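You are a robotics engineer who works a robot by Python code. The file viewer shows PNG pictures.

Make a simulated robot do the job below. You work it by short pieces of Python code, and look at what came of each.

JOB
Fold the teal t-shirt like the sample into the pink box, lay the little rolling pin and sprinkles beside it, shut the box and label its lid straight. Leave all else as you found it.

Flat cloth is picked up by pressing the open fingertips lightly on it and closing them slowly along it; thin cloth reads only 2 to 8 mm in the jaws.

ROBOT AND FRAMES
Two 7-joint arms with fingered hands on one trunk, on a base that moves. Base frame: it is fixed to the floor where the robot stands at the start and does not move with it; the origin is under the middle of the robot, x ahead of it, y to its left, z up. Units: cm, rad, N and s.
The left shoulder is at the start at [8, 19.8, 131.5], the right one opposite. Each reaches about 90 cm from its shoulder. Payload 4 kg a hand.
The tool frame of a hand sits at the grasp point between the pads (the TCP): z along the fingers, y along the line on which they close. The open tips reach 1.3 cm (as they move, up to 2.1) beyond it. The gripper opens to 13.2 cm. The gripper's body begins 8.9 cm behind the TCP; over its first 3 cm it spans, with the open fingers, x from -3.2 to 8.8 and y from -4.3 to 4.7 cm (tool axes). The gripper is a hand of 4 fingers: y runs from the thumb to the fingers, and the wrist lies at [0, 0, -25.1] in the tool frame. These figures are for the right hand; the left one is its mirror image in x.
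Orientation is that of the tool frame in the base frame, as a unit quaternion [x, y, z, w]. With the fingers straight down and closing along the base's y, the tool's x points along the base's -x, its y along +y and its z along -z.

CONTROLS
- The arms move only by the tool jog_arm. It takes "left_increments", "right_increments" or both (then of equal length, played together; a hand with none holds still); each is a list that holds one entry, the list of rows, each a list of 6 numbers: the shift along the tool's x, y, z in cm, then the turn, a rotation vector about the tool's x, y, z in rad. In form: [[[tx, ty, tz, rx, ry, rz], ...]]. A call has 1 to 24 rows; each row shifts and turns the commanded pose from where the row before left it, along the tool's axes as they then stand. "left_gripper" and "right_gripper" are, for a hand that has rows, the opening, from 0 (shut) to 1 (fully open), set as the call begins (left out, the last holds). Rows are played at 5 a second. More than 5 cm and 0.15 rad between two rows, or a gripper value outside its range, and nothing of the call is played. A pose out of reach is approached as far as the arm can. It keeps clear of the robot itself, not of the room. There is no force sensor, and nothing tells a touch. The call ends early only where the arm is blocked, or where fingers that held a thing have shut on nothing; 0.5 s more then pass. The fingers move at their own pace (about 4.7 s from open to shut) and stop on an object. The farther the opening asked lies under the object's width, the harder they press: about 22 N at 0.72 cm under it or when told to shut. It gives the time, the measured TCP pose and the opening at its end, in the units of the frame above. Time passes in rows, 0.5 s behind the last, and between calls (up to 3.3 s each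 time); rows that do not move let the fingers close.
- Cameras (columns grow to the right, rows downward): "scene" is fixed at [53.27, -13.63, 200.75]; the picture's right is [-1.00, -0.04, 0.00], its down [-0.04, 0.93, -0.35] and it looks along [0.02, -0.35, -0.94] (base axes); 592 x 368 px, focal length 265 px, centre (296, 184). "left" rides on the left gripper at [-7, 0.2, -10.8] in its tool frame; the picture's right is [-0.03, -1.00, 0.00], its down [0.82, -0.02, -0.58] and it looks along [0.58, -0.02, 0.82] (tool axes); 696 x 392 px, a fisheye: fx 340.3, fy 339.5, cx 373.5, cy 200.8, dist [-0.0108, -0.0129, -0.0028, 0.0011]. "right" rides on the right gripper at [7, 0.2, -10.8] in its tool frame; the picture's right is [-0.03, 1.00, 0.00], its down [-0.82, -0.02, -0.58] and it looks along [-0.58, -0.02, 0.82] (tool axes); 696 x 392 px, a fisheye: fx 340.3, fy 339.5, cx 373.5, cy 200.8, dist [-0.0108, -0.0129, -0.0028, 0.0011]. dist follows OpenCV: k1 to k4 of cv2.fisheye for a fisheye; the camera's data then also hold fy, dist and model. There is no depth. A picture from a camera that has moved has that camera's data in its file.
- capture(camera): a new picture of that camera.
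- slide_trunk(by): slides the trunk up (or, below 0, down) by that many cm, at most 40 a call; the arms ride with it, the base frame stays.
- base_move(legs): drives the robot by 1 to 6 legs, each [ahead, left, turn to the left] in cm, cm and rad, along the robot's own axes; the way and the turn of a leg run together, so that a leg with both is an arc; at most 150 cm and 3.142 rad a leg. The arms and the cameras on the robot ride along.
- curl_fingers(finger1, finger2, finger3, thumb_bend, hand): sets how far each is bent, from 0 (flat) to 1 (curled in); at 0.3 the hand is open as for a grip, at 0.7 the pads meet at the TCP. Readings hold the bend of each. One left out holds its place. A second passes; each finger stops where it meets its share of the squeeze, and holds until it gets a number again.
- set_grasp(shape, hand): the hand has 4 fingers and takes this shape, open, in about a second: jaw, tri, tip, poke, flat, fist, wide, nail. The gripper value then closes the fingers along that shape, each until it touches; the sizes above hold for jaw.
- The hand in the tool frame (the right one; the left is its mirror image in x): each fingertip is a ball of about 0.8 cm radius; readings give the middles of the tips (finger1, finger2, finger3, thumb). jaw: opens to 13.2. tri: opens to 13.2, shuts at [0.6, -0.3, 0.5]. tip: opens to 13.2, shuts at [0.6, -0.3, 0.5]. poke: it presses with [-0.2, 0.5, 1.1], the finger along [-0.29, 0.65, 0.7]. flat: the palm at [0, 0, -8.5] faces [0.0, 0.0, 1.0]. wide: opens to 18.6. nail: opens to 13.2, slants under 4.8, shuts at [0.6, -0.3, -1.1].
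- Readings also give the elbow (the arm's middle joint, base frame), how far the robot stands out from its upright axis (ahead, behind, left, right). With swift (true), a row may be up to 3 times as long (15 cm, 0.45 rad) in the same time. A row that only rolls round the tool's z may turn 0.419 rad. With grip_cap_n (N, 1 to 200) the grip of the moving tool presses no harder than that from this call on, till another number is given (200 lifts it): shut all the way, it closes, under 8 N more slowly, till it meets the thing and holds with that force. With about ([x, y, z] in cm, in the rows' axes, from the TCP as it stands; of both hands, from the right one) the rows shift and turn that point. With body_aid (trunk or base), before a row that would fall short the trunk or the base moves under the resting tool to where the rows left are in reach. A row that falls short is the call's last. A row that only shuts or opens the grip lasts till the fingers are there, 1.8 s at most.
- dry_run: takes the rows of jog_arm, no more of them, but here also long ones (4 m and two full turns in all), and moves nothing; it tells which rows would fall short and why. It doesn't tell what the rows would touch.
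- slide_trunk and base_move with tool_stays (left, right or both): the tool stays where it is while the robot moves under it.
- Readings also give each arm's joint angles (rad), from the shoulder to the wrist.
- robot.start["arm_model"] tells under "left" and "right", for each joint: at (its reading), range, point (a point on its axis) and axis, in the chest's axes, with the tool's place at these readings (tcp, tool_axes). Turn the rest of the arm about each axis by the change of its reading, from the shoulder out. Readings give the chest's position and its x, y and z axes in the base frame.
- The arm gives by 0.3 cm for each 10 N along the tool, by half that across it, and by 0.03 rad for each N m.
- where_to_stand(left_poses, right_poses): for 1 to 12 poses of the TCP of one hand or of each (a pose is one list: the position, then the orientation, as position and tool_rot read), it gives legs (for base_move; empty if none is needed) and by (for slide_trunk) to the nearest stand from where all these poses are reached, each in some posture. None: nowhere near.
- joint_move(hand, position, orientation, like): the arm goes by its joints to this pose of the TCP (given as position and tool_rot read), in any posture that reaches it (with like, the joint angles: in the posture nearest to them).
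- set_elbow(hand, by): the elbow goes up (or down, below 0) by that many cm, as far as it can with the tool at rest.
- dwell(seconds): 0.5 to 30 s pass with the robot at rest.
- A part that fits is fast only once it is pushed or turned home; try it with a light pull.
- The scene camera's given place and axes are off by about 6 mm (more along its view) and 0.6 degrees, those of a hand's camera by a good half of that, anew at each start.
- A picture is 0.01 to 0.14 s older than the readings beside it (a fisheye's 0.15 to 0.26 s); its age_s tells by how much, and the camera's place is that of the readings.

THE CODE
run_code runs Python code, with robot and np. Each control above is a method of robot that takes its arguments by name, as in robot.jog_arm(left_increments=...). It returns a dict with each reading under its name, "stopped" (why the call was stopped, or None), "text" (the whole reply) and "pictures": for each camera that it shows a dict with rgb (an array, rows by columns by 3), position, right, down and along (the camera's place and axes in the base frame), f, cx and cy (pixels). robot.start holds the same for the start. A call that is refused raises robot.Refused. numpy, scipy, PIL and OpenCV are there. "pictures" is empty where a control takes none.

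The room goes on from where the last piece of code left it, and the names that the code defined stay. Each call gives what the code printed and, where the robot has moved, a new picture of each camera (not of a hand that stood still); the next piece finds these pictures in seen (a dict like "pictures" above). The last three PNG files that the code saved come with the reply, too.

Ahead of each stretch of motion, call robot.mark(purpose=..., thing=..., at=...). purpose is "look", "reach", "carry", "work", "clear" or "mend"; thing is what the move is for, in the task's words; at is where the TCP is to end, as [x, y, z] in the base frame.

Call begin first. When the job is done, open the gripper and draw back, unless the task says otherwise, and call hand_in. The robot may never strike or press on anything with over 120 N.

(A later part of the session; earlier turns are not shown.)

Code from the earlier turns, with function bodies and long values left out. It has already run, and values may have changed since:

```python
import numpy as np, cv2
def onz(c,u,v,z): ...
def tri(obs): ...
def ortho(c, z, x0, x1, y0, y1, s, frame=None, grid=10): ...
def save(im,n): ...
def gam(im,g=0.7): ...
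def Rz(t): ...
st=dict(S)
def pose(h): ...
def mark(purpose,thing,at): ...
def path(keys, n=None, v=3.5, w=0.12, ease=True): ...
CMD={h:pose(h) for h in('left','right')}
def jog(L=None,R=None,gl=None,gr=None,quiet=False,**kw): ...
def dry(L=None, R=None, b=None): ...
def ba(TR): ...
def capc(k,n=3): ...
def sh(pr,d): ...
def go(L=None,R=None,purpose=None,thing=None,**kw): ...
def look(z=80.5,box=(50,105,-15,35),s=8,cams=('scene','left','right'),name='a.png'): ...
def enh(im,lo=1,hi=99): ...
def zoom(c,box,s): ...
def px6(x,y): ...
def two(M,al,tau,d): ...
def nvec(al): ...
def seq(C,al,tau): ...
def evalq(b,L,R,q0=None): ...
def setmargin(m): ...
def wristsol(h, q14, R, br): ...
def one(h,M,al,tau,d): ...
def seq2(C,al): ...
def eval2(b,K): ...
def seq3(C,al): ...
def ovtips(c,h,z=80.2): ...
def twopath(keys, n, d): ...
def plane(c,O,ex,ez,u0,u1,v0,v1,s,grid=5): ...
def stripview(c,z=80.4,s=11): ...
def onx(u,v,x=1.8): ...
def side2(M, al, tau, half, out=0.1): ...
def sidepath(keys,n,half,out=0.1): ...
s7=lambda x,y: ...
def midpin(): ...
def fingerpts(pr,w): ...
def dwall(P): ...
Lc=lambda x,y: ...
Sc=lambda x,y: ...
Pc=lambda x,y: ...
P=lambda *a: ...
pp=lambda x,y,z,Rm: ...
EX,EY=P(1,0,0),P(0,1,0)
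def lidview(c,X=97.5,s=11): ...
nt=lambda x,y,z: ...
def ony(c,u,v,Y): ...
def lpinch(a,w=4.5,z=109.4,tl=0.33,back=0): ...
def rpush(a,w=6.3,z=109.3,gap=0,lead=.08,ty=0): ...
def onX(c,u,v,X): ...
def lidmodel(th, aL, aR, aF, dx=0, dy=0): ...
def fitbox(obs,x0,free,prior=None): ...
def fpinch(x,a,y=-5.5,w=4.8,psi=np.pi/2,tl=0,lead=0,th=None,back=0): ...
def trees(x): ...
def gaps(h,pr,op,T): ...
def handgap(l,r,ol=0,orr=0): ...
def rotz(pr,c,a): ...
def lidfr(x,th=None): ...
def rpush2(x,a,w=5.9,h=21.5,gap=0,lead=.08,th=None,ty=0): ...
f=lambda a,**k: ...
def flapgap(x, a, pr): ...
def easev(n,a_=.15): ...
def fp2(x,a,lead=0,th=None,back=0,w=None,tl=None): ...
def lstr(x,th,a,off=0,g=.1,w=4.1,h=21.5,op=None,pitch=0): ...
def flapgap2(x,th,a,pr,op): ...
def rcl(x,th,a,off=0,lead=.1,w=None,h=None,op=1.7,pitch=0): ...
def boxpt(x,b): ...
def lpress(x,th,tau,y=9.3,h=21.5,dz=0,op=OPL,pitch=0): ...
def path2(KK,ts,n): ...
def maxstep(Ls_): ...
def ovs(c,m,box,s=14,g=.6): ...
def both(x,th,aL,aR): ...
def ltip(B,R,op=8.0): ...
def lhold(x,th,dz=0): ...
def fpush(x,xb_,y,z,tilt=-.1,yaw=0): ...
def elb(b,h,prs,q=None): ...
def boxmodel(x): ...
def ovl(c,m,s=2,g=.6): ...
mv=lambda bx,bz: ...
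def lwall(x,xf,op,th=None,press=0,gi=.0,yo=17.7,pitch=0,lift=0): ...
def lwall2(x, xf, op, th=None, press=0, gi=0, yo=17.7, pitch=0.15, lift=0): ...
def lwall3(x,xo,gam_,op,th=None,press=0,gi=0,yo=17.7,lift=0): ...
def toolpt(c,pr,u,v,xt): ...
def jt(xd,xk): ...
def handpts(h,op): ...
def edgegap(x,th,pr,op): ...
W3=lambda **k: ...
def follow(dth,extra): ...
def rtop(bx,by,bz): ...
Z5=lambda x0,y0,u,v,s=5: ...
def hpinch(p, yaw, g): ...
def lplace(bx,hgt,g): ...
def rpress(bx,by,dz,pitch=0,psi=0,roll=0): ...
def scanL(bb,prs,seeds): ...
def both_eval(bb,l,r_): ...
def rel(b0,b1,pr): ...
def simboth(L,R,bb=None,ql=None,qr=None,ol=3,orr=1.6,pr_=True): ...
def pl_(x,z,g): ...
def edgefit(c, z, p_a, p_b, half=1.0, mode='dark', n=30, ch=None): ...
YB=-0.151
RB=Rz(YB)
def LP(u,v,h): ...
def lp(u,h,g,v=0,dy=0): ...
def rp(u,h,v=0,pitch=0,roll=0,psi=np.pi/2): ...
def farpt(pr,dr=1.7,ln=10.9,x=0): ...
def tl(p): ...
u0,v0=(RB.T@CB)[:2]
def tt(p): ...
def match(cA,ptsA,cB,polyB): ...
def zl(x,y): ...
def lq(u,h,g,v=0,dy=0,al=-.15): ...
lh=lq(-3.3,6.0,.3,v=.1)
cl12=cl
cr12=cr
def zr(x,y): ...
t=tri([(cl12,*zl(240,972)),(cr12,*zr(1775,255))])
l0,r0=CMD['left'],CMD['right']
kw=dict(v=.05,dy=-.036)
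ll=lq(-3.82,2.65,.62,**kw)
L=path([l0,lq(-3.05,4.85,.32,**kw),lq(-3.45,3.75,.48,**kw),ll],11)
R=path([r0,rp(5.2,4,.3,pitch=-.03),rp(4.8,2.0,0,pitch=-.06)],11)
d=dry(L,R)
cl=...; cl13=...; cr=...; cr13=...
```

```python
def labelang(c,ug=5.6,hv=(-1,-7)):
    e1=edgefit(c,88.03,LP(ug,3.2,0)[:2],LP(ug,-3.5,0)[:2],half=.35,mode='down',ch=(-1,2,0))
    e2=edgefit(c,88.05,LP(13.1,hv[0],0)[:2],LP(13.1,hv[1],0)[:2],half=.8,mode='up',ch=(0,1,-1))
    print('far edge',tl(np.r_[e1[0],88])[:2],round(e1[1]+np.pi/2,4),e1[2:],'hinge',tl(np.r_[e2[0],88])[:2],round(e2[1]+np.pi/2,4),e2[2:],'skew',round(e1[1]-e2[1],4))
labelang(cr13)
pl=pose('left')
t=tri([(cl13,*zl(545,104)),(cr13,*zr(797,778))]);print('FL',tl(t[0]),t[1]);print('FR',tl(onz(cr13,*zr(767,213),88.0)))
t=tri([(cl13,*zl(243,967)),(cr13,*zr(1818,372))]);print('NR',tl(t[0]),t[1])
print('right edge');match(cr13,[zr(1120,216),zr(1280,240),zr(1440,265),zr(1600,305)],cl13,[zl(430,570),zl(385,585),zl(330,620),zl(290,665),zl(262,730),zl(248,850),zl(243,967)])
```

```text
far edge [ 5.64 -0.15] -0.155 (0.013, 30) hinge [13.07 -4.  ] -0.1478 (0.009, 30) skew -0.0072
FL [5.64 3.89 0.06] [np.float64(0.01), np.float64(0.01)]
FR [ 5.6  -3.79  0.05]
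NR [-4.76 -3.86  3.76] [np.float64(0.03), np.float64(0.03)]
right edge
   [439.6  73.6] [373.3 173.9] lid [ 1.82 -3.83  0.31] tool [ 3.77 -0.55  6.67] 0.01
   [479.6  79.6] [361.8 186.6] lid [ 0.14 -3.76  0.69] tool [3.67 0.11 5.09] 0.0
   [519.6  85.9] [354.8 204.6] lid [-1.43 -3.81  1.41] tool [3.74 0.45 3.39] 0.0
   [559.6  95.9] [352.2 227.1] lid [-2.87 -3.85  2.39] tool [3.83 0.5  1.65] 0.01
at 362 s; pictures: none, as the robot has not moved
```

```python
R=path([CMD['right'],rp(4.8,.6,pitch=-.06),rp(4.8,-.4,pitch=-.06)],5)
R=R+[R[-1]]*2
r=go(None,R,'work','label')
print(st['right_fingertips'])
cl=capc('left',3);cl14=cl;cr=capc('right',3);cr14=cr
labelang(cr)
save(np.hstack([zoom(cl,(290,20,460,280),4),zoom(cr,(330,20,626,280),4)]),'/tmp/a.png')
```

```text
every row is in reach
left [ 81.33 -61.42  91.22] err [-0.04 -0.03  0.11] [-0.004 -0.001 -0.003] open 0.13 q [-0.81 -0.    0.4   1.23  2.22  1.03  0.71]
right [ 90.02 -62.75  89.41] err [-0.08  0.06  0.51] [0.    0.004 0.006] open 1.34 q [-0.09  0.56  0.42  0.6   2.54  1.84 -0.34]
t 364.1 base [ 2.5030e+01 -4.8440e+01  1.0000e-02  1.3863e+02] stopped None
[[1.83, 1.33, 0.47], [-1.82, 1.42, 0.52], [-1.74, -1.39, 0.48], [1.8, -1.53, 0.48]]
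far edge [ 5.47 -0.15] -0.1438 (0.009, 30) hinge [13.06 -4.  ] -0.1505 (0.01, 30) skew 0.0067
at 364 s; pictures: scene, right, a.png
```

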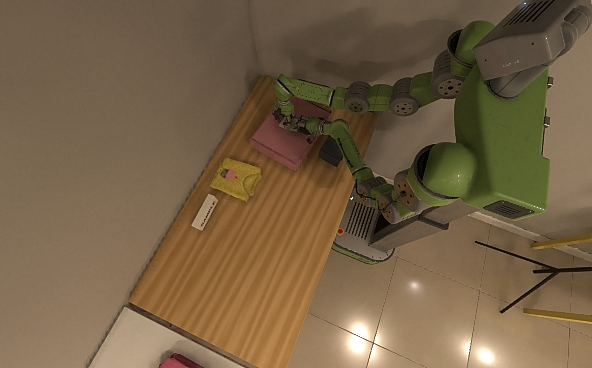

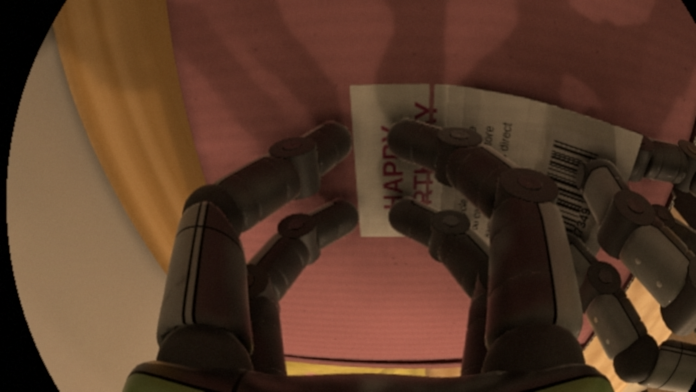

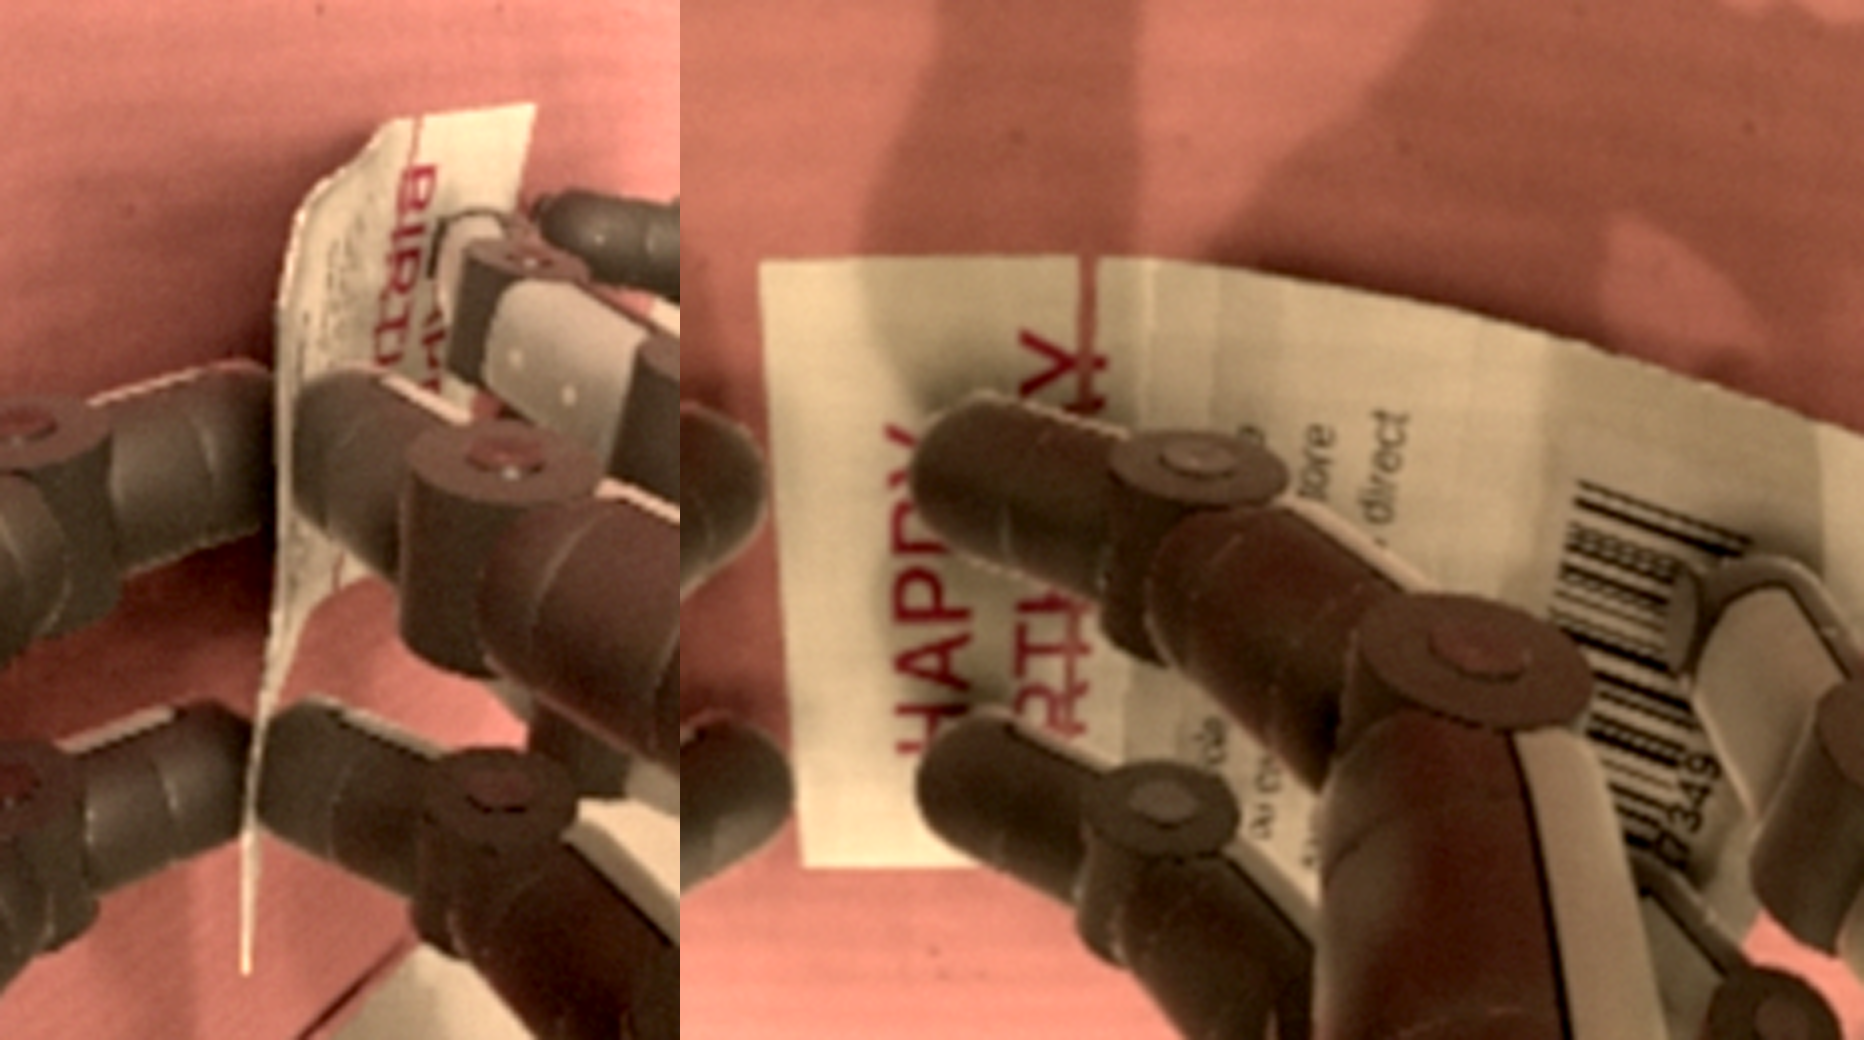

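```python
mark('clear','label',CMD['left'][0])
r=jog([CMD['left']]*3,None,gl=.115)
print(st['left_fingertips'])
cl=capc('left',3);cl15=cl;cr=capc('right',3);cr15=cr
labelang(cr,5.5)
save(np.hstack([zoom(cl,(290,20,460,280),4),zoom(cr,(330,20,680,280),4)]),'/tmp/a.png')
```

```text
left [ 81.41 -61.41  91.21] err [ 0.04 -0.02  0.1 ] [-0.004 -0.001 -0.003] open 1.38 q [-0.81  0.    0.4   1.23  2.22  1.03  0.71]
right [ 90.05 -62.75  89.48] err [-0.04  0.06  0.58] [0.    0.004 0.006] open 1.25 q [-0.09  0.56  0.42  0.6   2.54  1.84 -0.34]
t 366.7 base [ 2.5030e+01 -4.8440e+01  1.0000e-02  1.3863e+02] stopped None
[[-1.82, 1.52, 0.52], [1.8, 1.62, 0.56], [1.87, -1.45, 0.52], [-1.93, -1.51, 0.61]]
far edge [ 5.48 -0.15] -0.1439 (0.008, 30) hinge [13.05 -4.  ] -0.1488 (0.009, 30) skew 0.0049
at 367 s; pictures: scene, left
```

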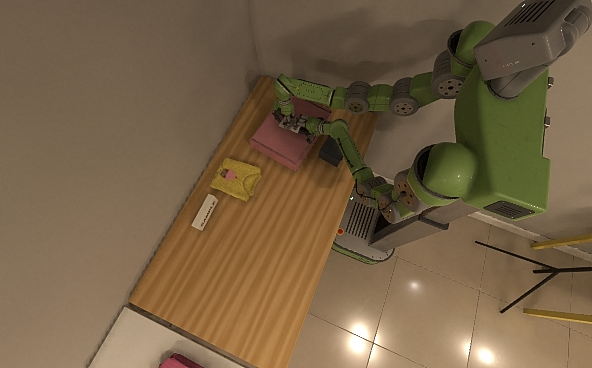

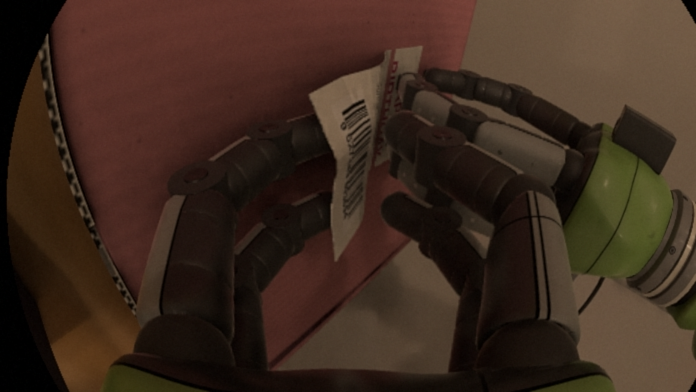

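```python
save(zoom(cl15,(270,20,470,280),4),'/tmp/d.png');save(zoom(cr15,(330,50,690,290),3),'/tmp/e.png')
```

```text
at 367 s; pictures: d.png, e.png
```

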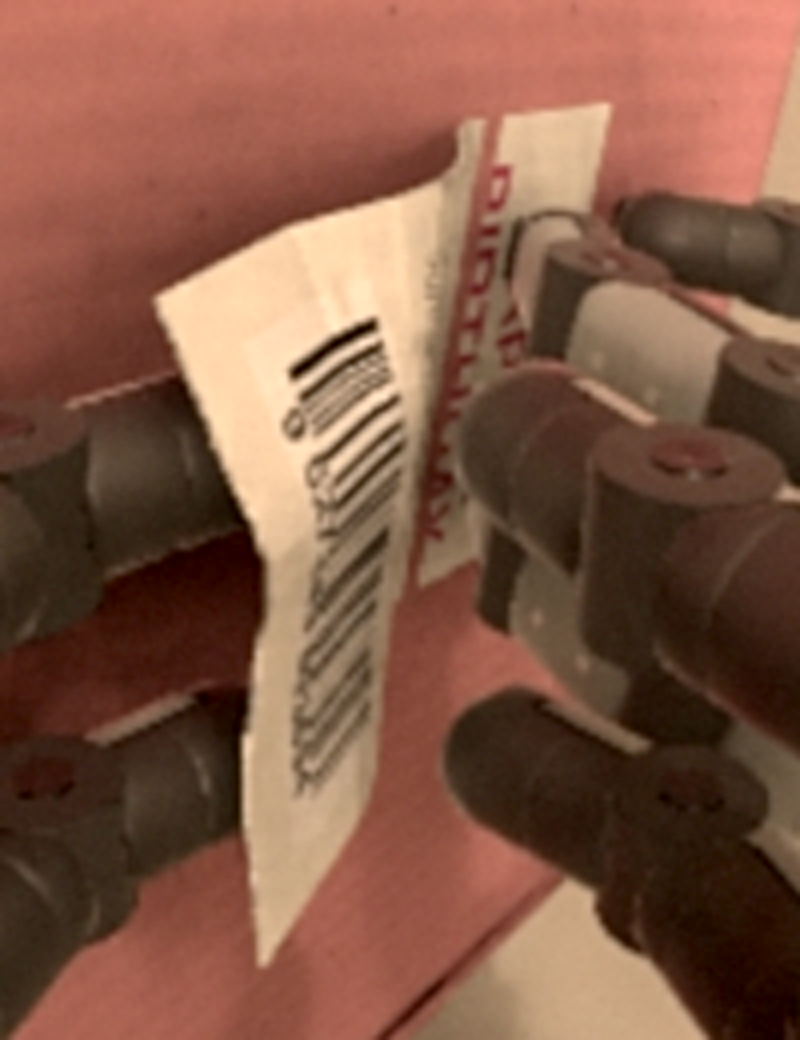

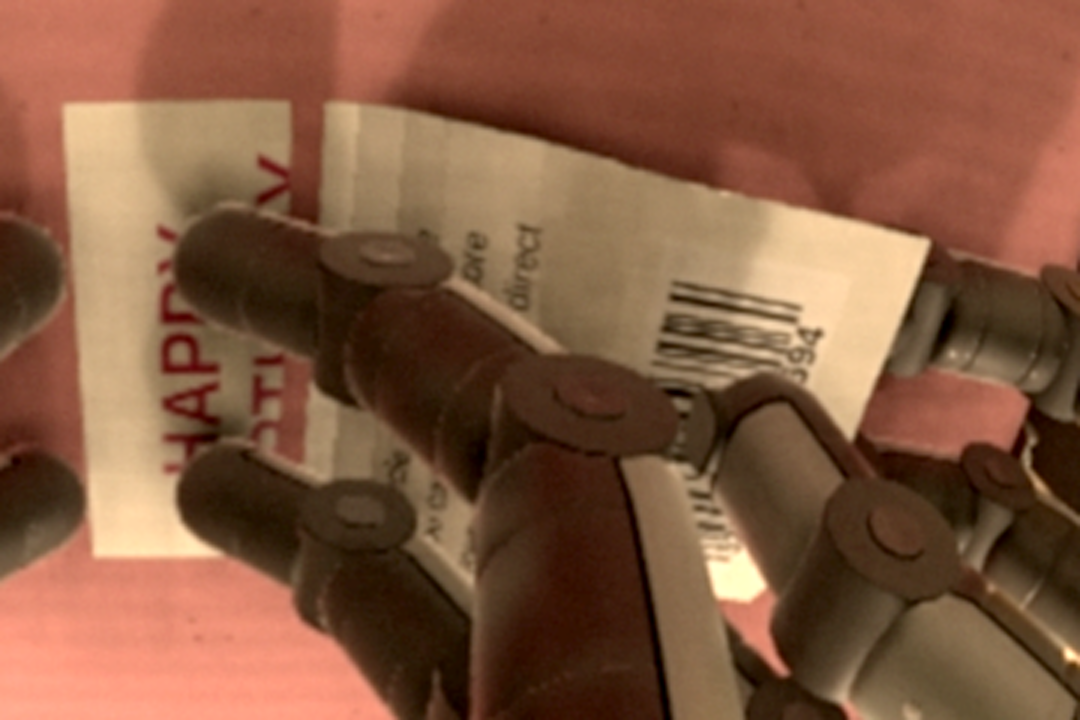

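```python
l0=CMD['left'];EU=RB@EX
L=[sh(l0,-EU*d) for d in(.2,.45,.7,.95,1.2,1.4)]
r=go(L,None,'clear','label')
cl=capc('left',3);cl16=cl;cr=capc('right',3);cr16=cr
labelang(cr,5.4)
save(zoom(cl,(270,20,470,280),4),'/tmp/d.png');save(zoom(cr,(330,50,690,290),3),'/tmp/e.png')
```

```text
every row is in reach
left [ 79.99 -61.15  91.17] err [0.   0.03 0.06] [-0.001  0.    -0.003] open 1.38 q [-0.83 -0.04  0.41  1.27  2.2   1.05  0.72]
right [ 89.99 -62.75  89.44] err [-0.1   0.07  0.54] [0.    0.004 0.006] open 1.31 q [-0.09  0.56  0.42  0.6   2.54  1.84 -0.34]
t 368.4 base [ 2.5030e+01 -4.8450e+01  1.0000e-02  1.3863e+02] stopped None
far edge [ 5.45 -0.15] -0.1442 (0.01, 30) hinge [13.02 -4.  ] -0.1487 (0.012, 30) skew 0.0045
at 368 s; pictures: scene, left, d.png, e.png
```

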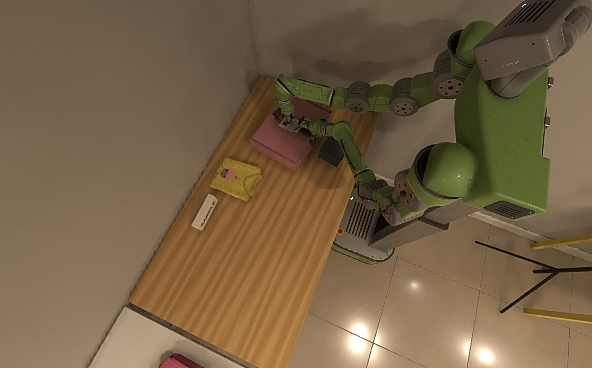

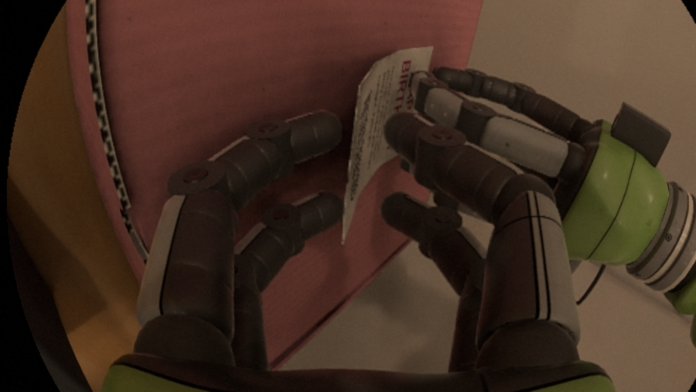

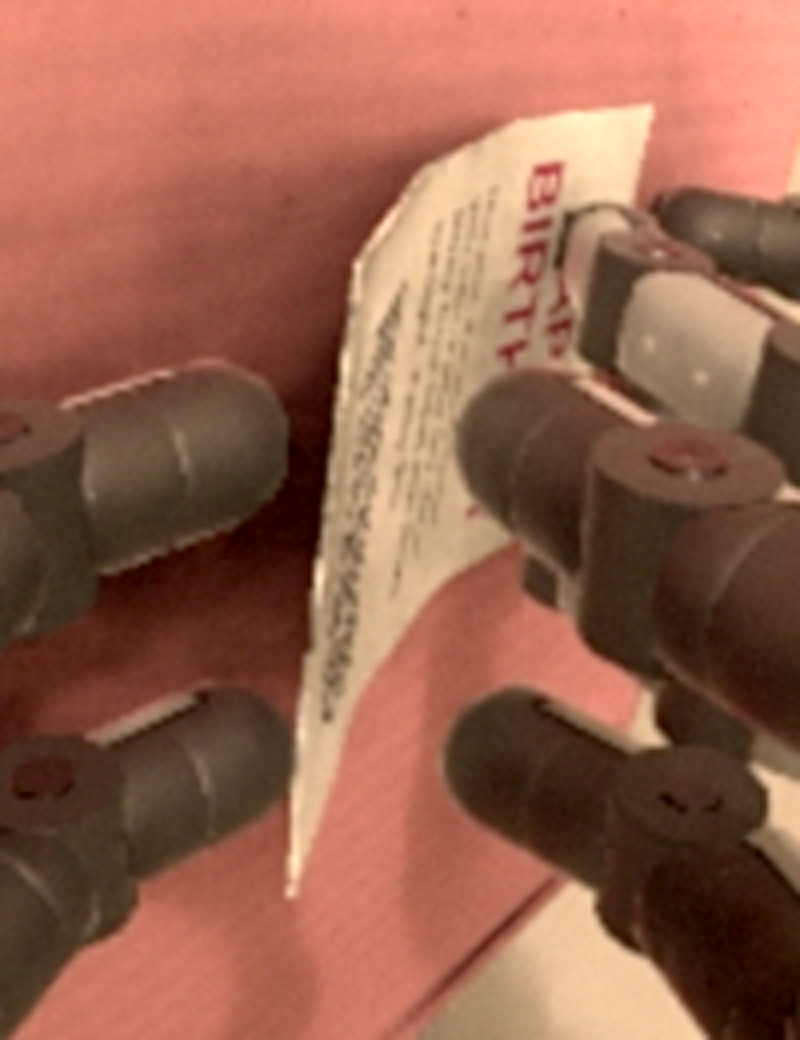

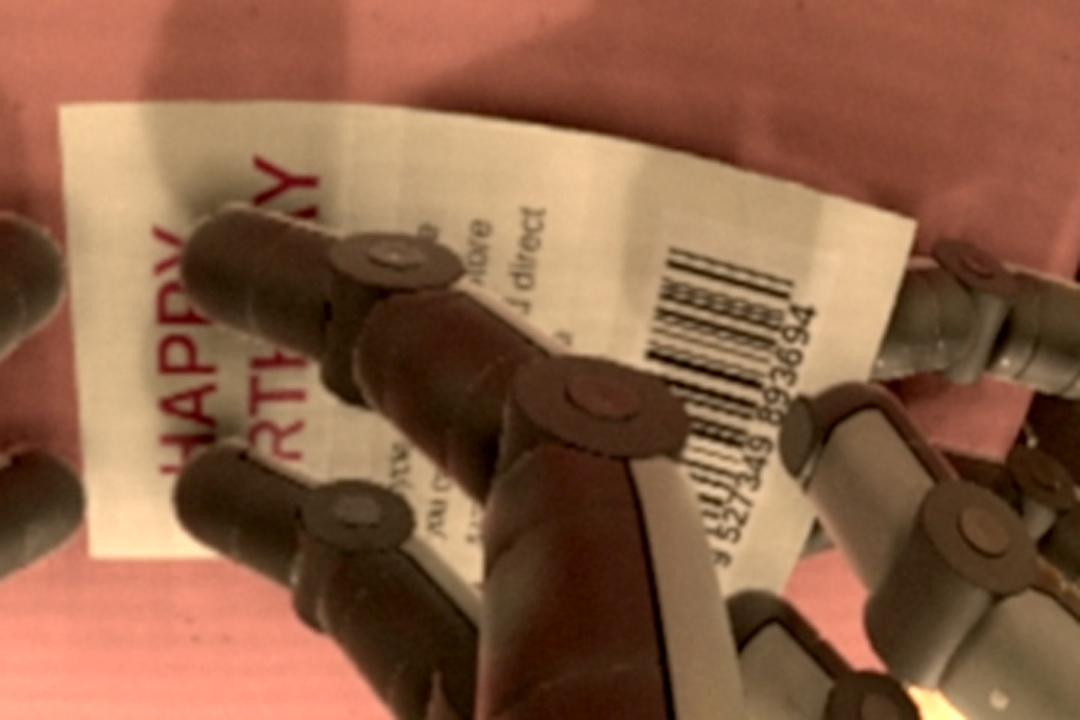

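```python
l0=CMD['left']
L=[sh(l0,-EU*d+P(0,0,z)) for d,z in((.3,0),(.7,0),(1.2,0),(1.8,.1),(2.5,.4),(3.0,.9))]
r=go(L,None,'clear','label')
cl=capc('left',3);cl17=cl;cr=capc('right',3);cr17=cr
labelang(cr,5.4)
save(zoom(cl,(270,20,470,280),4),'/tmp/d.png');save(zoom(cr,(330,50,690,290),3),'/tmp/e.png')
```

```text
every row is in reach
left [ 77.02 -60.73  92.14] err [-0.01  0.    0.13] [-0.004 -0.001 -0.003] open 1.38 q [-0.88 -0.14  0.45  1.36  2.16  1.13  0.71]
right [ 90.   -62.75  89.44] err [-0.09  0.07  0.54] [-0.004  0.005  0.003] open 1.34 q [-0.09  0.56  0.42  0.6   2.54  1.84 -0.33]
t 370.1 base [ 2.5030e+01 -4.8450e+01  1.0000e-02  1.3863e+02] stopped None
far edge [ 5.47 -0.15] -0.1443 (0.009, 30) hinge [13.04 -4.  ] -0.1482 (0.01, 30) skew 0.0039
at 370 s; pictures: scene, left, d.png, e.png
```

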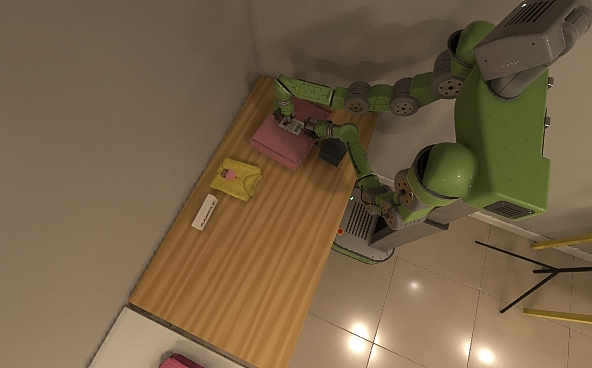

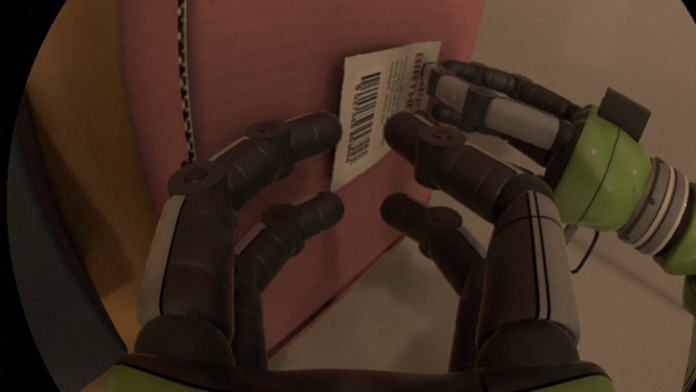

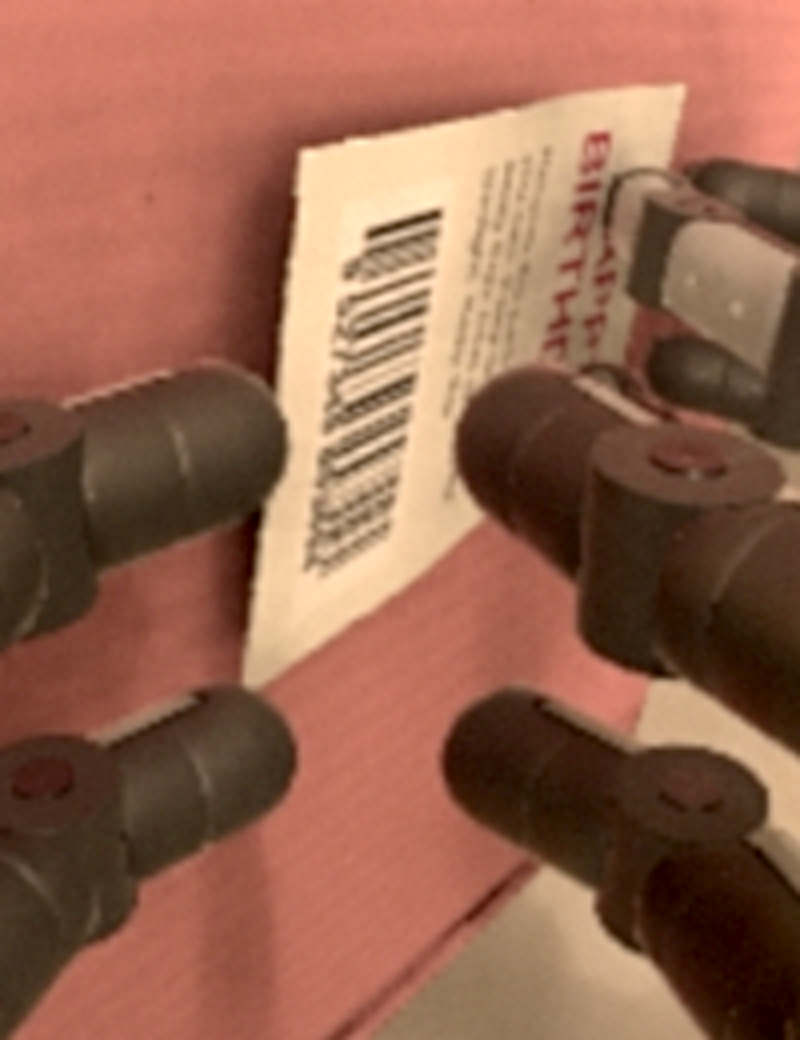

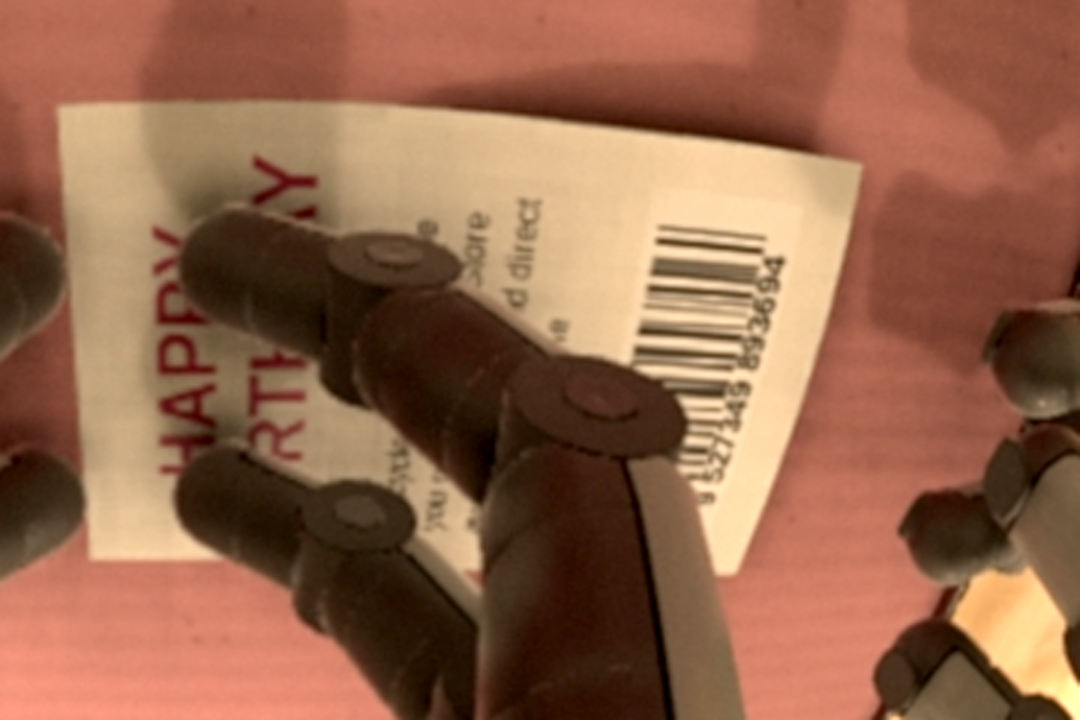

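```python
l0,r0=CMD['left'],CMD['right']
lrest=lp(-15,12.5,.6,v=12)
L=path([l0,lp(-10.8,6.6,.62,v=2.2),lrest],12)
def pat(ua,ub,pitch=-.06,hh=1.3,hold=3,dz=-.4):
    ks=[(ua,.4),(ua+(ub-ua)*.15,hh*.85),(ua+(ub-ua)*.55,hh),(ua+(ub-ua)*.92,hh*.8),(ub,.35),(ub,-.1),(ub,dz)]
    R=[rp(u,h,0,pitch=pitch) for u,h in ks];return R+[R[-1]]*hold
R=pat(4.8,1.25,hold=5)
print([handgap(l,r_,min(13,1.4+.56*i),1.3) for i,(l,r_) in enumerate(zip(L,R))])
r=go(L,R,'work','label',gl=1.0)
cl=capc('left',3);cl18=cl;cr=capc('right',3);cr18=cr
labelang(cr,5.45)
save(gam(cv2.resize(cl['rgb'],None,fx=2,fy=2,interpolation=cv2.INTER_CUBIC)),'/tmp/d.png');save(zoom(cr,(230,50,590,290),3),'/tmp/e.png')
```

```text
[6.0, 6.1, 5.8, 5.4, 5.5, 5.9, 6.6, 7.5, 8.6, 9.7, 10.4, 10.5]
every row is in reach
left [ 71.97 -47.87 100.84] err [0.02 0.05 0.11] [-0.006  0.001 -0.005] open 13.06 q [-0.73 -0.62  0.66  1.87  2.27  1.27  0.26]
right [ 86.44 -62.2   89.37] err [-0.14  0.08  0.47] [ 0.002 -0.002  0.003] open 1.31 q [-0.1   0.34  0.57  0.75  2.49  1.95 -0.37]
t 372.9 base [ 2.5030e+01 -4.8450e+01  1.0000e-02  1.3863e+02] stopped None
far edge [ 5.48 -0.58] -0.144 (0.012, 22) hinge [13.03 -4.  ] -0.146 (0.011, 30) skew 0.002
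at 373 s; pictures: scene, right, left, d.png, e.png
```

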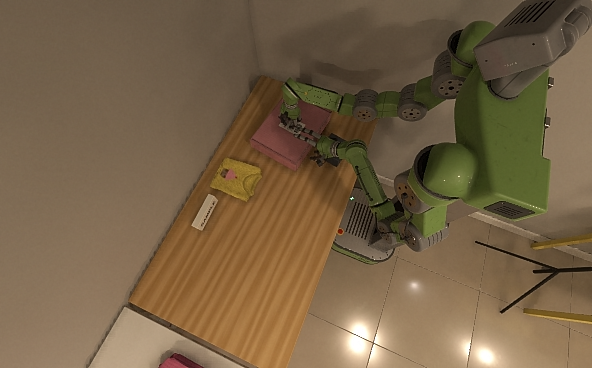

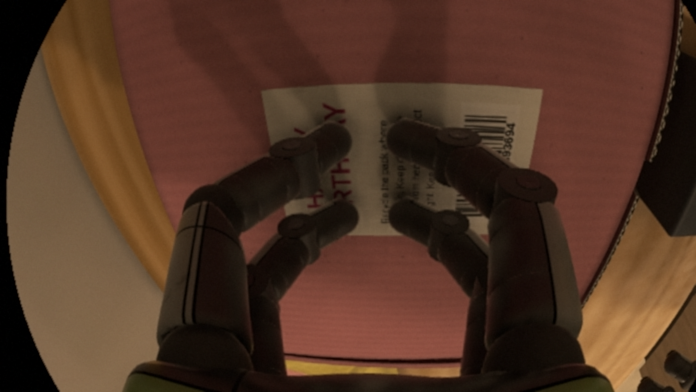

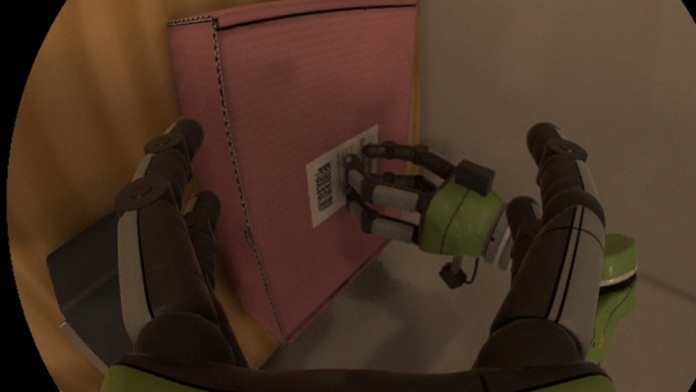

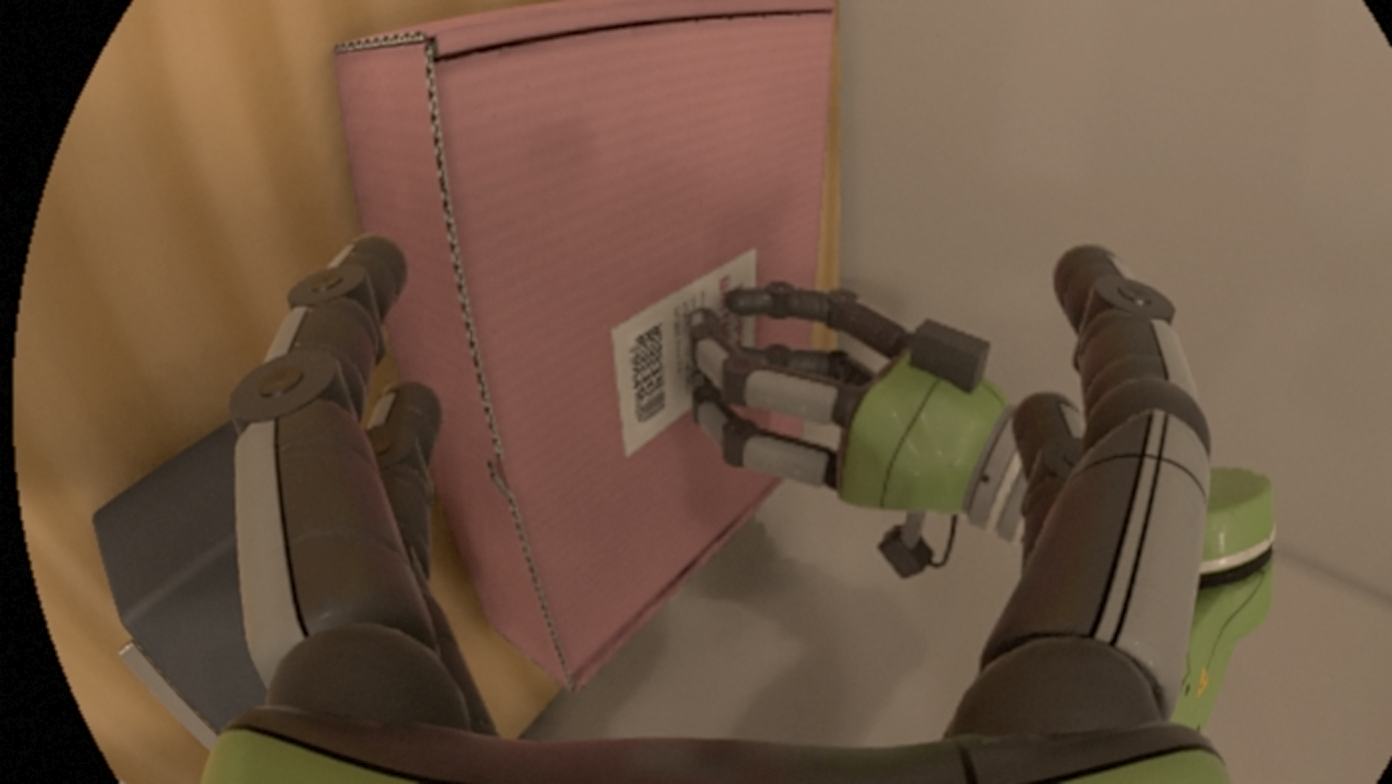

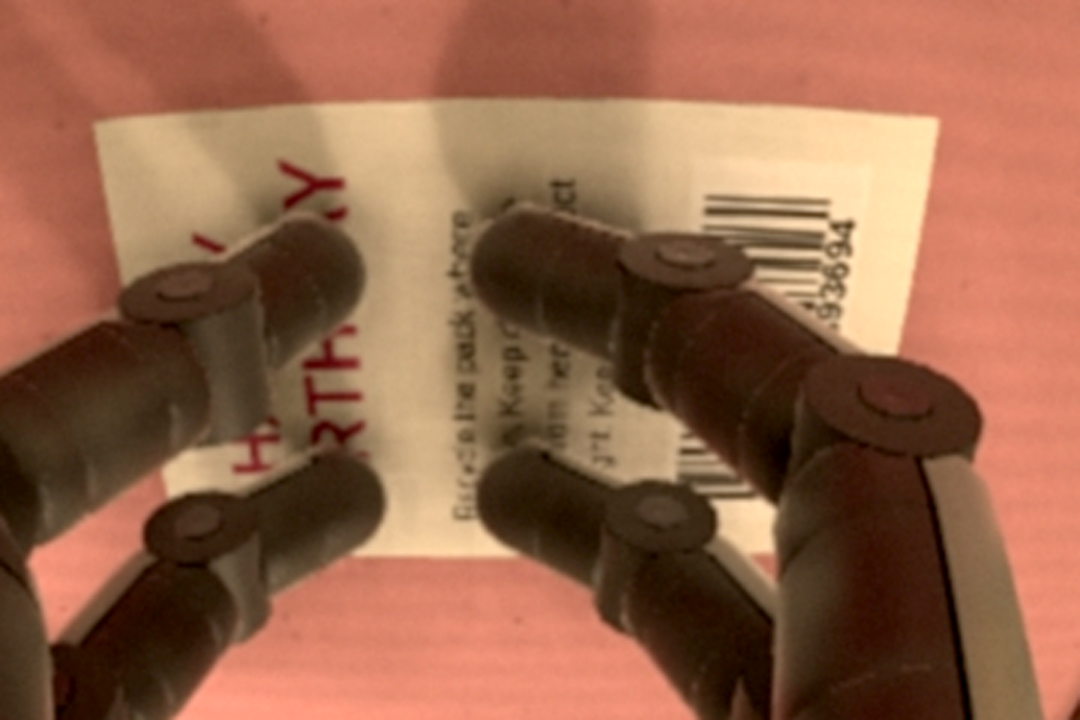

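```python
R=pat(1.25,-2.65,hh=1.0,hold=5,dz=-.5)
print(handgap(CMD['left'],R[-1],13,1.3))
r=go(None,R,'work','label')
cl=capc('left',3);cl19=cl;cr=capc('right',3);cr19=cr
save(zoom(cl,(280,100,440,260),6),'/tmp/d.png');save(zoom(cr,(150,50,510,290),3),'/tmp/e.png')
```

```text
6.6
every row is in reach
left [ 71.94 -47.89 100.82] err [-0.01  0.03  0.09] [-0.003  0.001 -0.004] open 13.06 q [-0.73 -0.62  0.66  1.87  2.27  1.27  0.26]
right [ 82.57 -61.57  89.3 ] err [-0.16  0.12  0.5 ] [-0.001 -0.003  0.001] open 1.34 q [-0.13  0.15  0.69  0.88  2.44  2.04 -0.4 ]
t 375.5 base [ 2.5030e+01 -4.8450e+01  1.0000e-02  1.3863e+02] stopped None
at 376 s; pictures: scene, right, d.png, e.png
```

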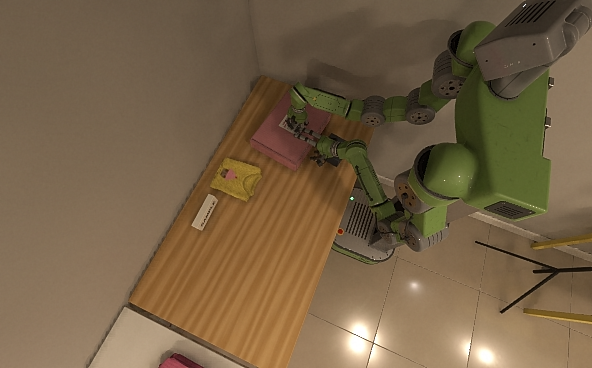

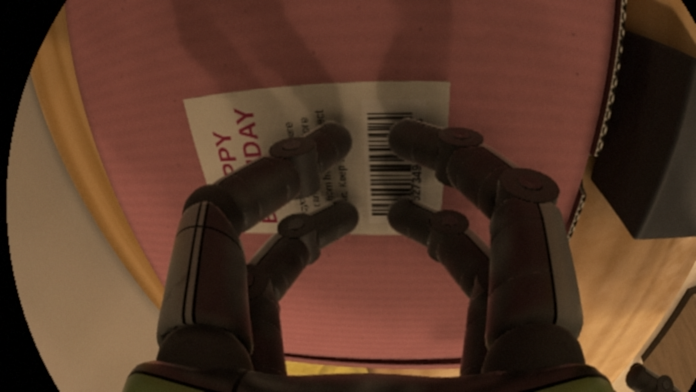

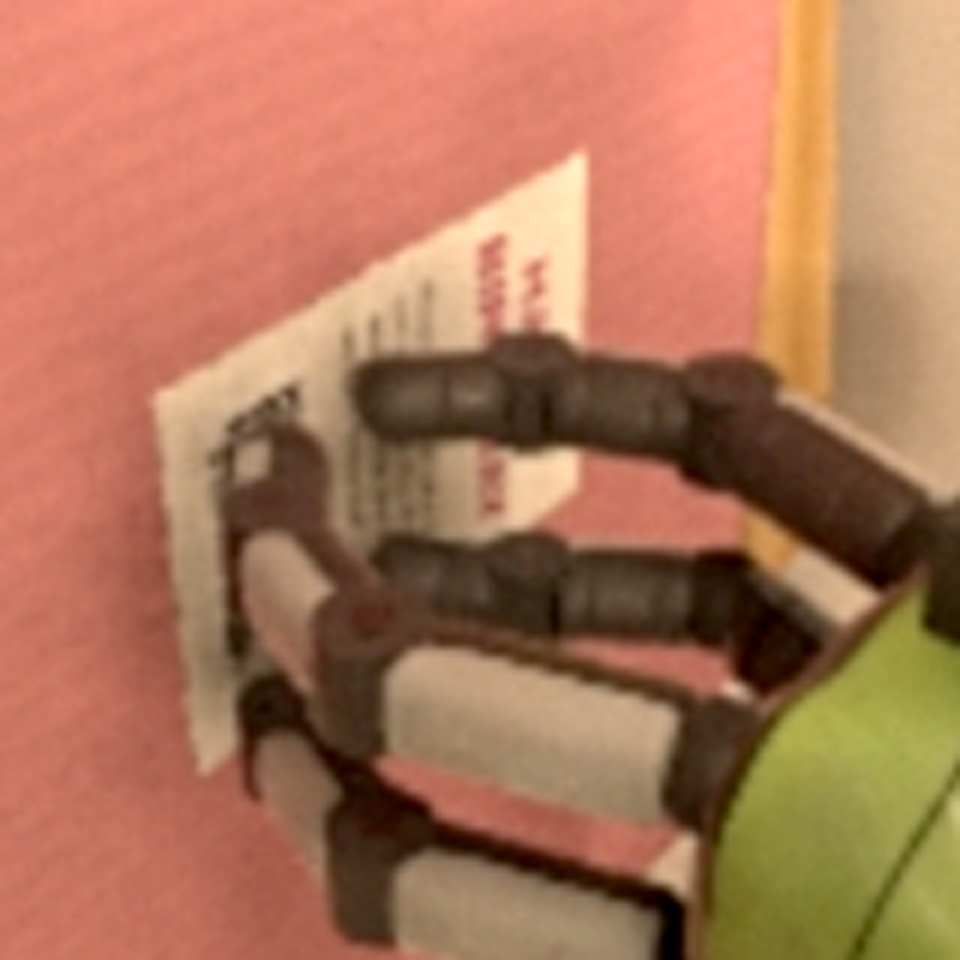

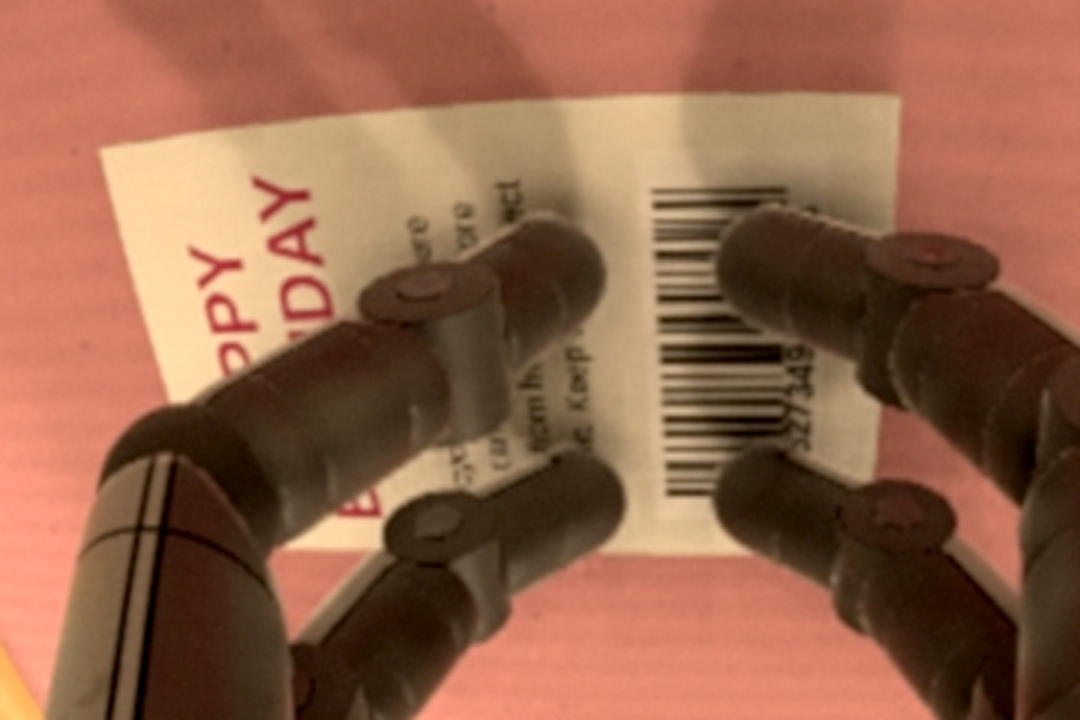

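```python
def meas(c):
    e1=edgefit(c,88.03,LP(5.48,-1.0,0)[:2],LP(5.48,-3.5,0)[:2],half=.8,mode='down',ch=(-1,2,0),n=15)
    e2=edgefit(c,88.05,LP(13.05,-1,0)[:2],LP(13.05,-7,0)[:2],half=1.8,mode='up',ch=(0,1,-1))
    e3=edgefit(c,88.0,LP(-5.4,-3.8,0)[:2],LP(5,-3.8,0)[:2],half=.5,mode='up',ch=(-1,2,0))
    print('far',tl(np.r_[e1[0],88])[:2],'hinge',tl(np.r_[e2[0],88])[:2],round(e2[1]+np.pi/2,4),'right edge',tl(np.r_[e3[0],88])[:2],e3[1:])
meas(cr19)
R=[rp(-2.65,-.3,pitch=-.06),rp(-2.5,-.21,pitch=-.06),rp(-2.1,-.2,pitch=-.06),rp(-1.6,-.19,pitch=-.06),rp(-1.2,-.18,pitch=-.06)]
r=go(None,R,'work','label')
cl=capc('left',3);cl20=cl;cr=capc('right',3);cr20=cr
meas(cr)
save(np.hstack([zoom(cl19,(160,0,440,360),2),zoom(cl,(160,0,440,360),2)]),'/tmp/d.png')
```

```text
far [ 5.47 -2.25] hinge [13. -4.] -0.1485 right edge [-0.2  -3.82] (-0.1369, 0.007, 30)
every row is in reach
left [ 72.01 -47.86 100.81] err [0.06 0.06 0.08] [-0.003  0.001 -0.004] open 13.06 q [-0.73 -0.62  0.66  1.87  2.27  1.27  0.26]
right [ 83.98 -61.81  89.39] err [-0.18  0.11  0.27] [ 0.001 -0.001  0.002] open 1.28 q [-0.12  0.21  0.65  0.84  2.45  2.02 -0.39]
t 377.0 base [ 2.5030e+01 -4.8440e+01  1.0000e-02  1.3863e+02] stopped None
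far [ 5.45 -2.25] hinge [12.98 -4.  ] -0.1463 right edge [-0.2  -3.83] (-0.1375, 0.007, 30)
at 377 s; pictures: scene, right, d.png
```

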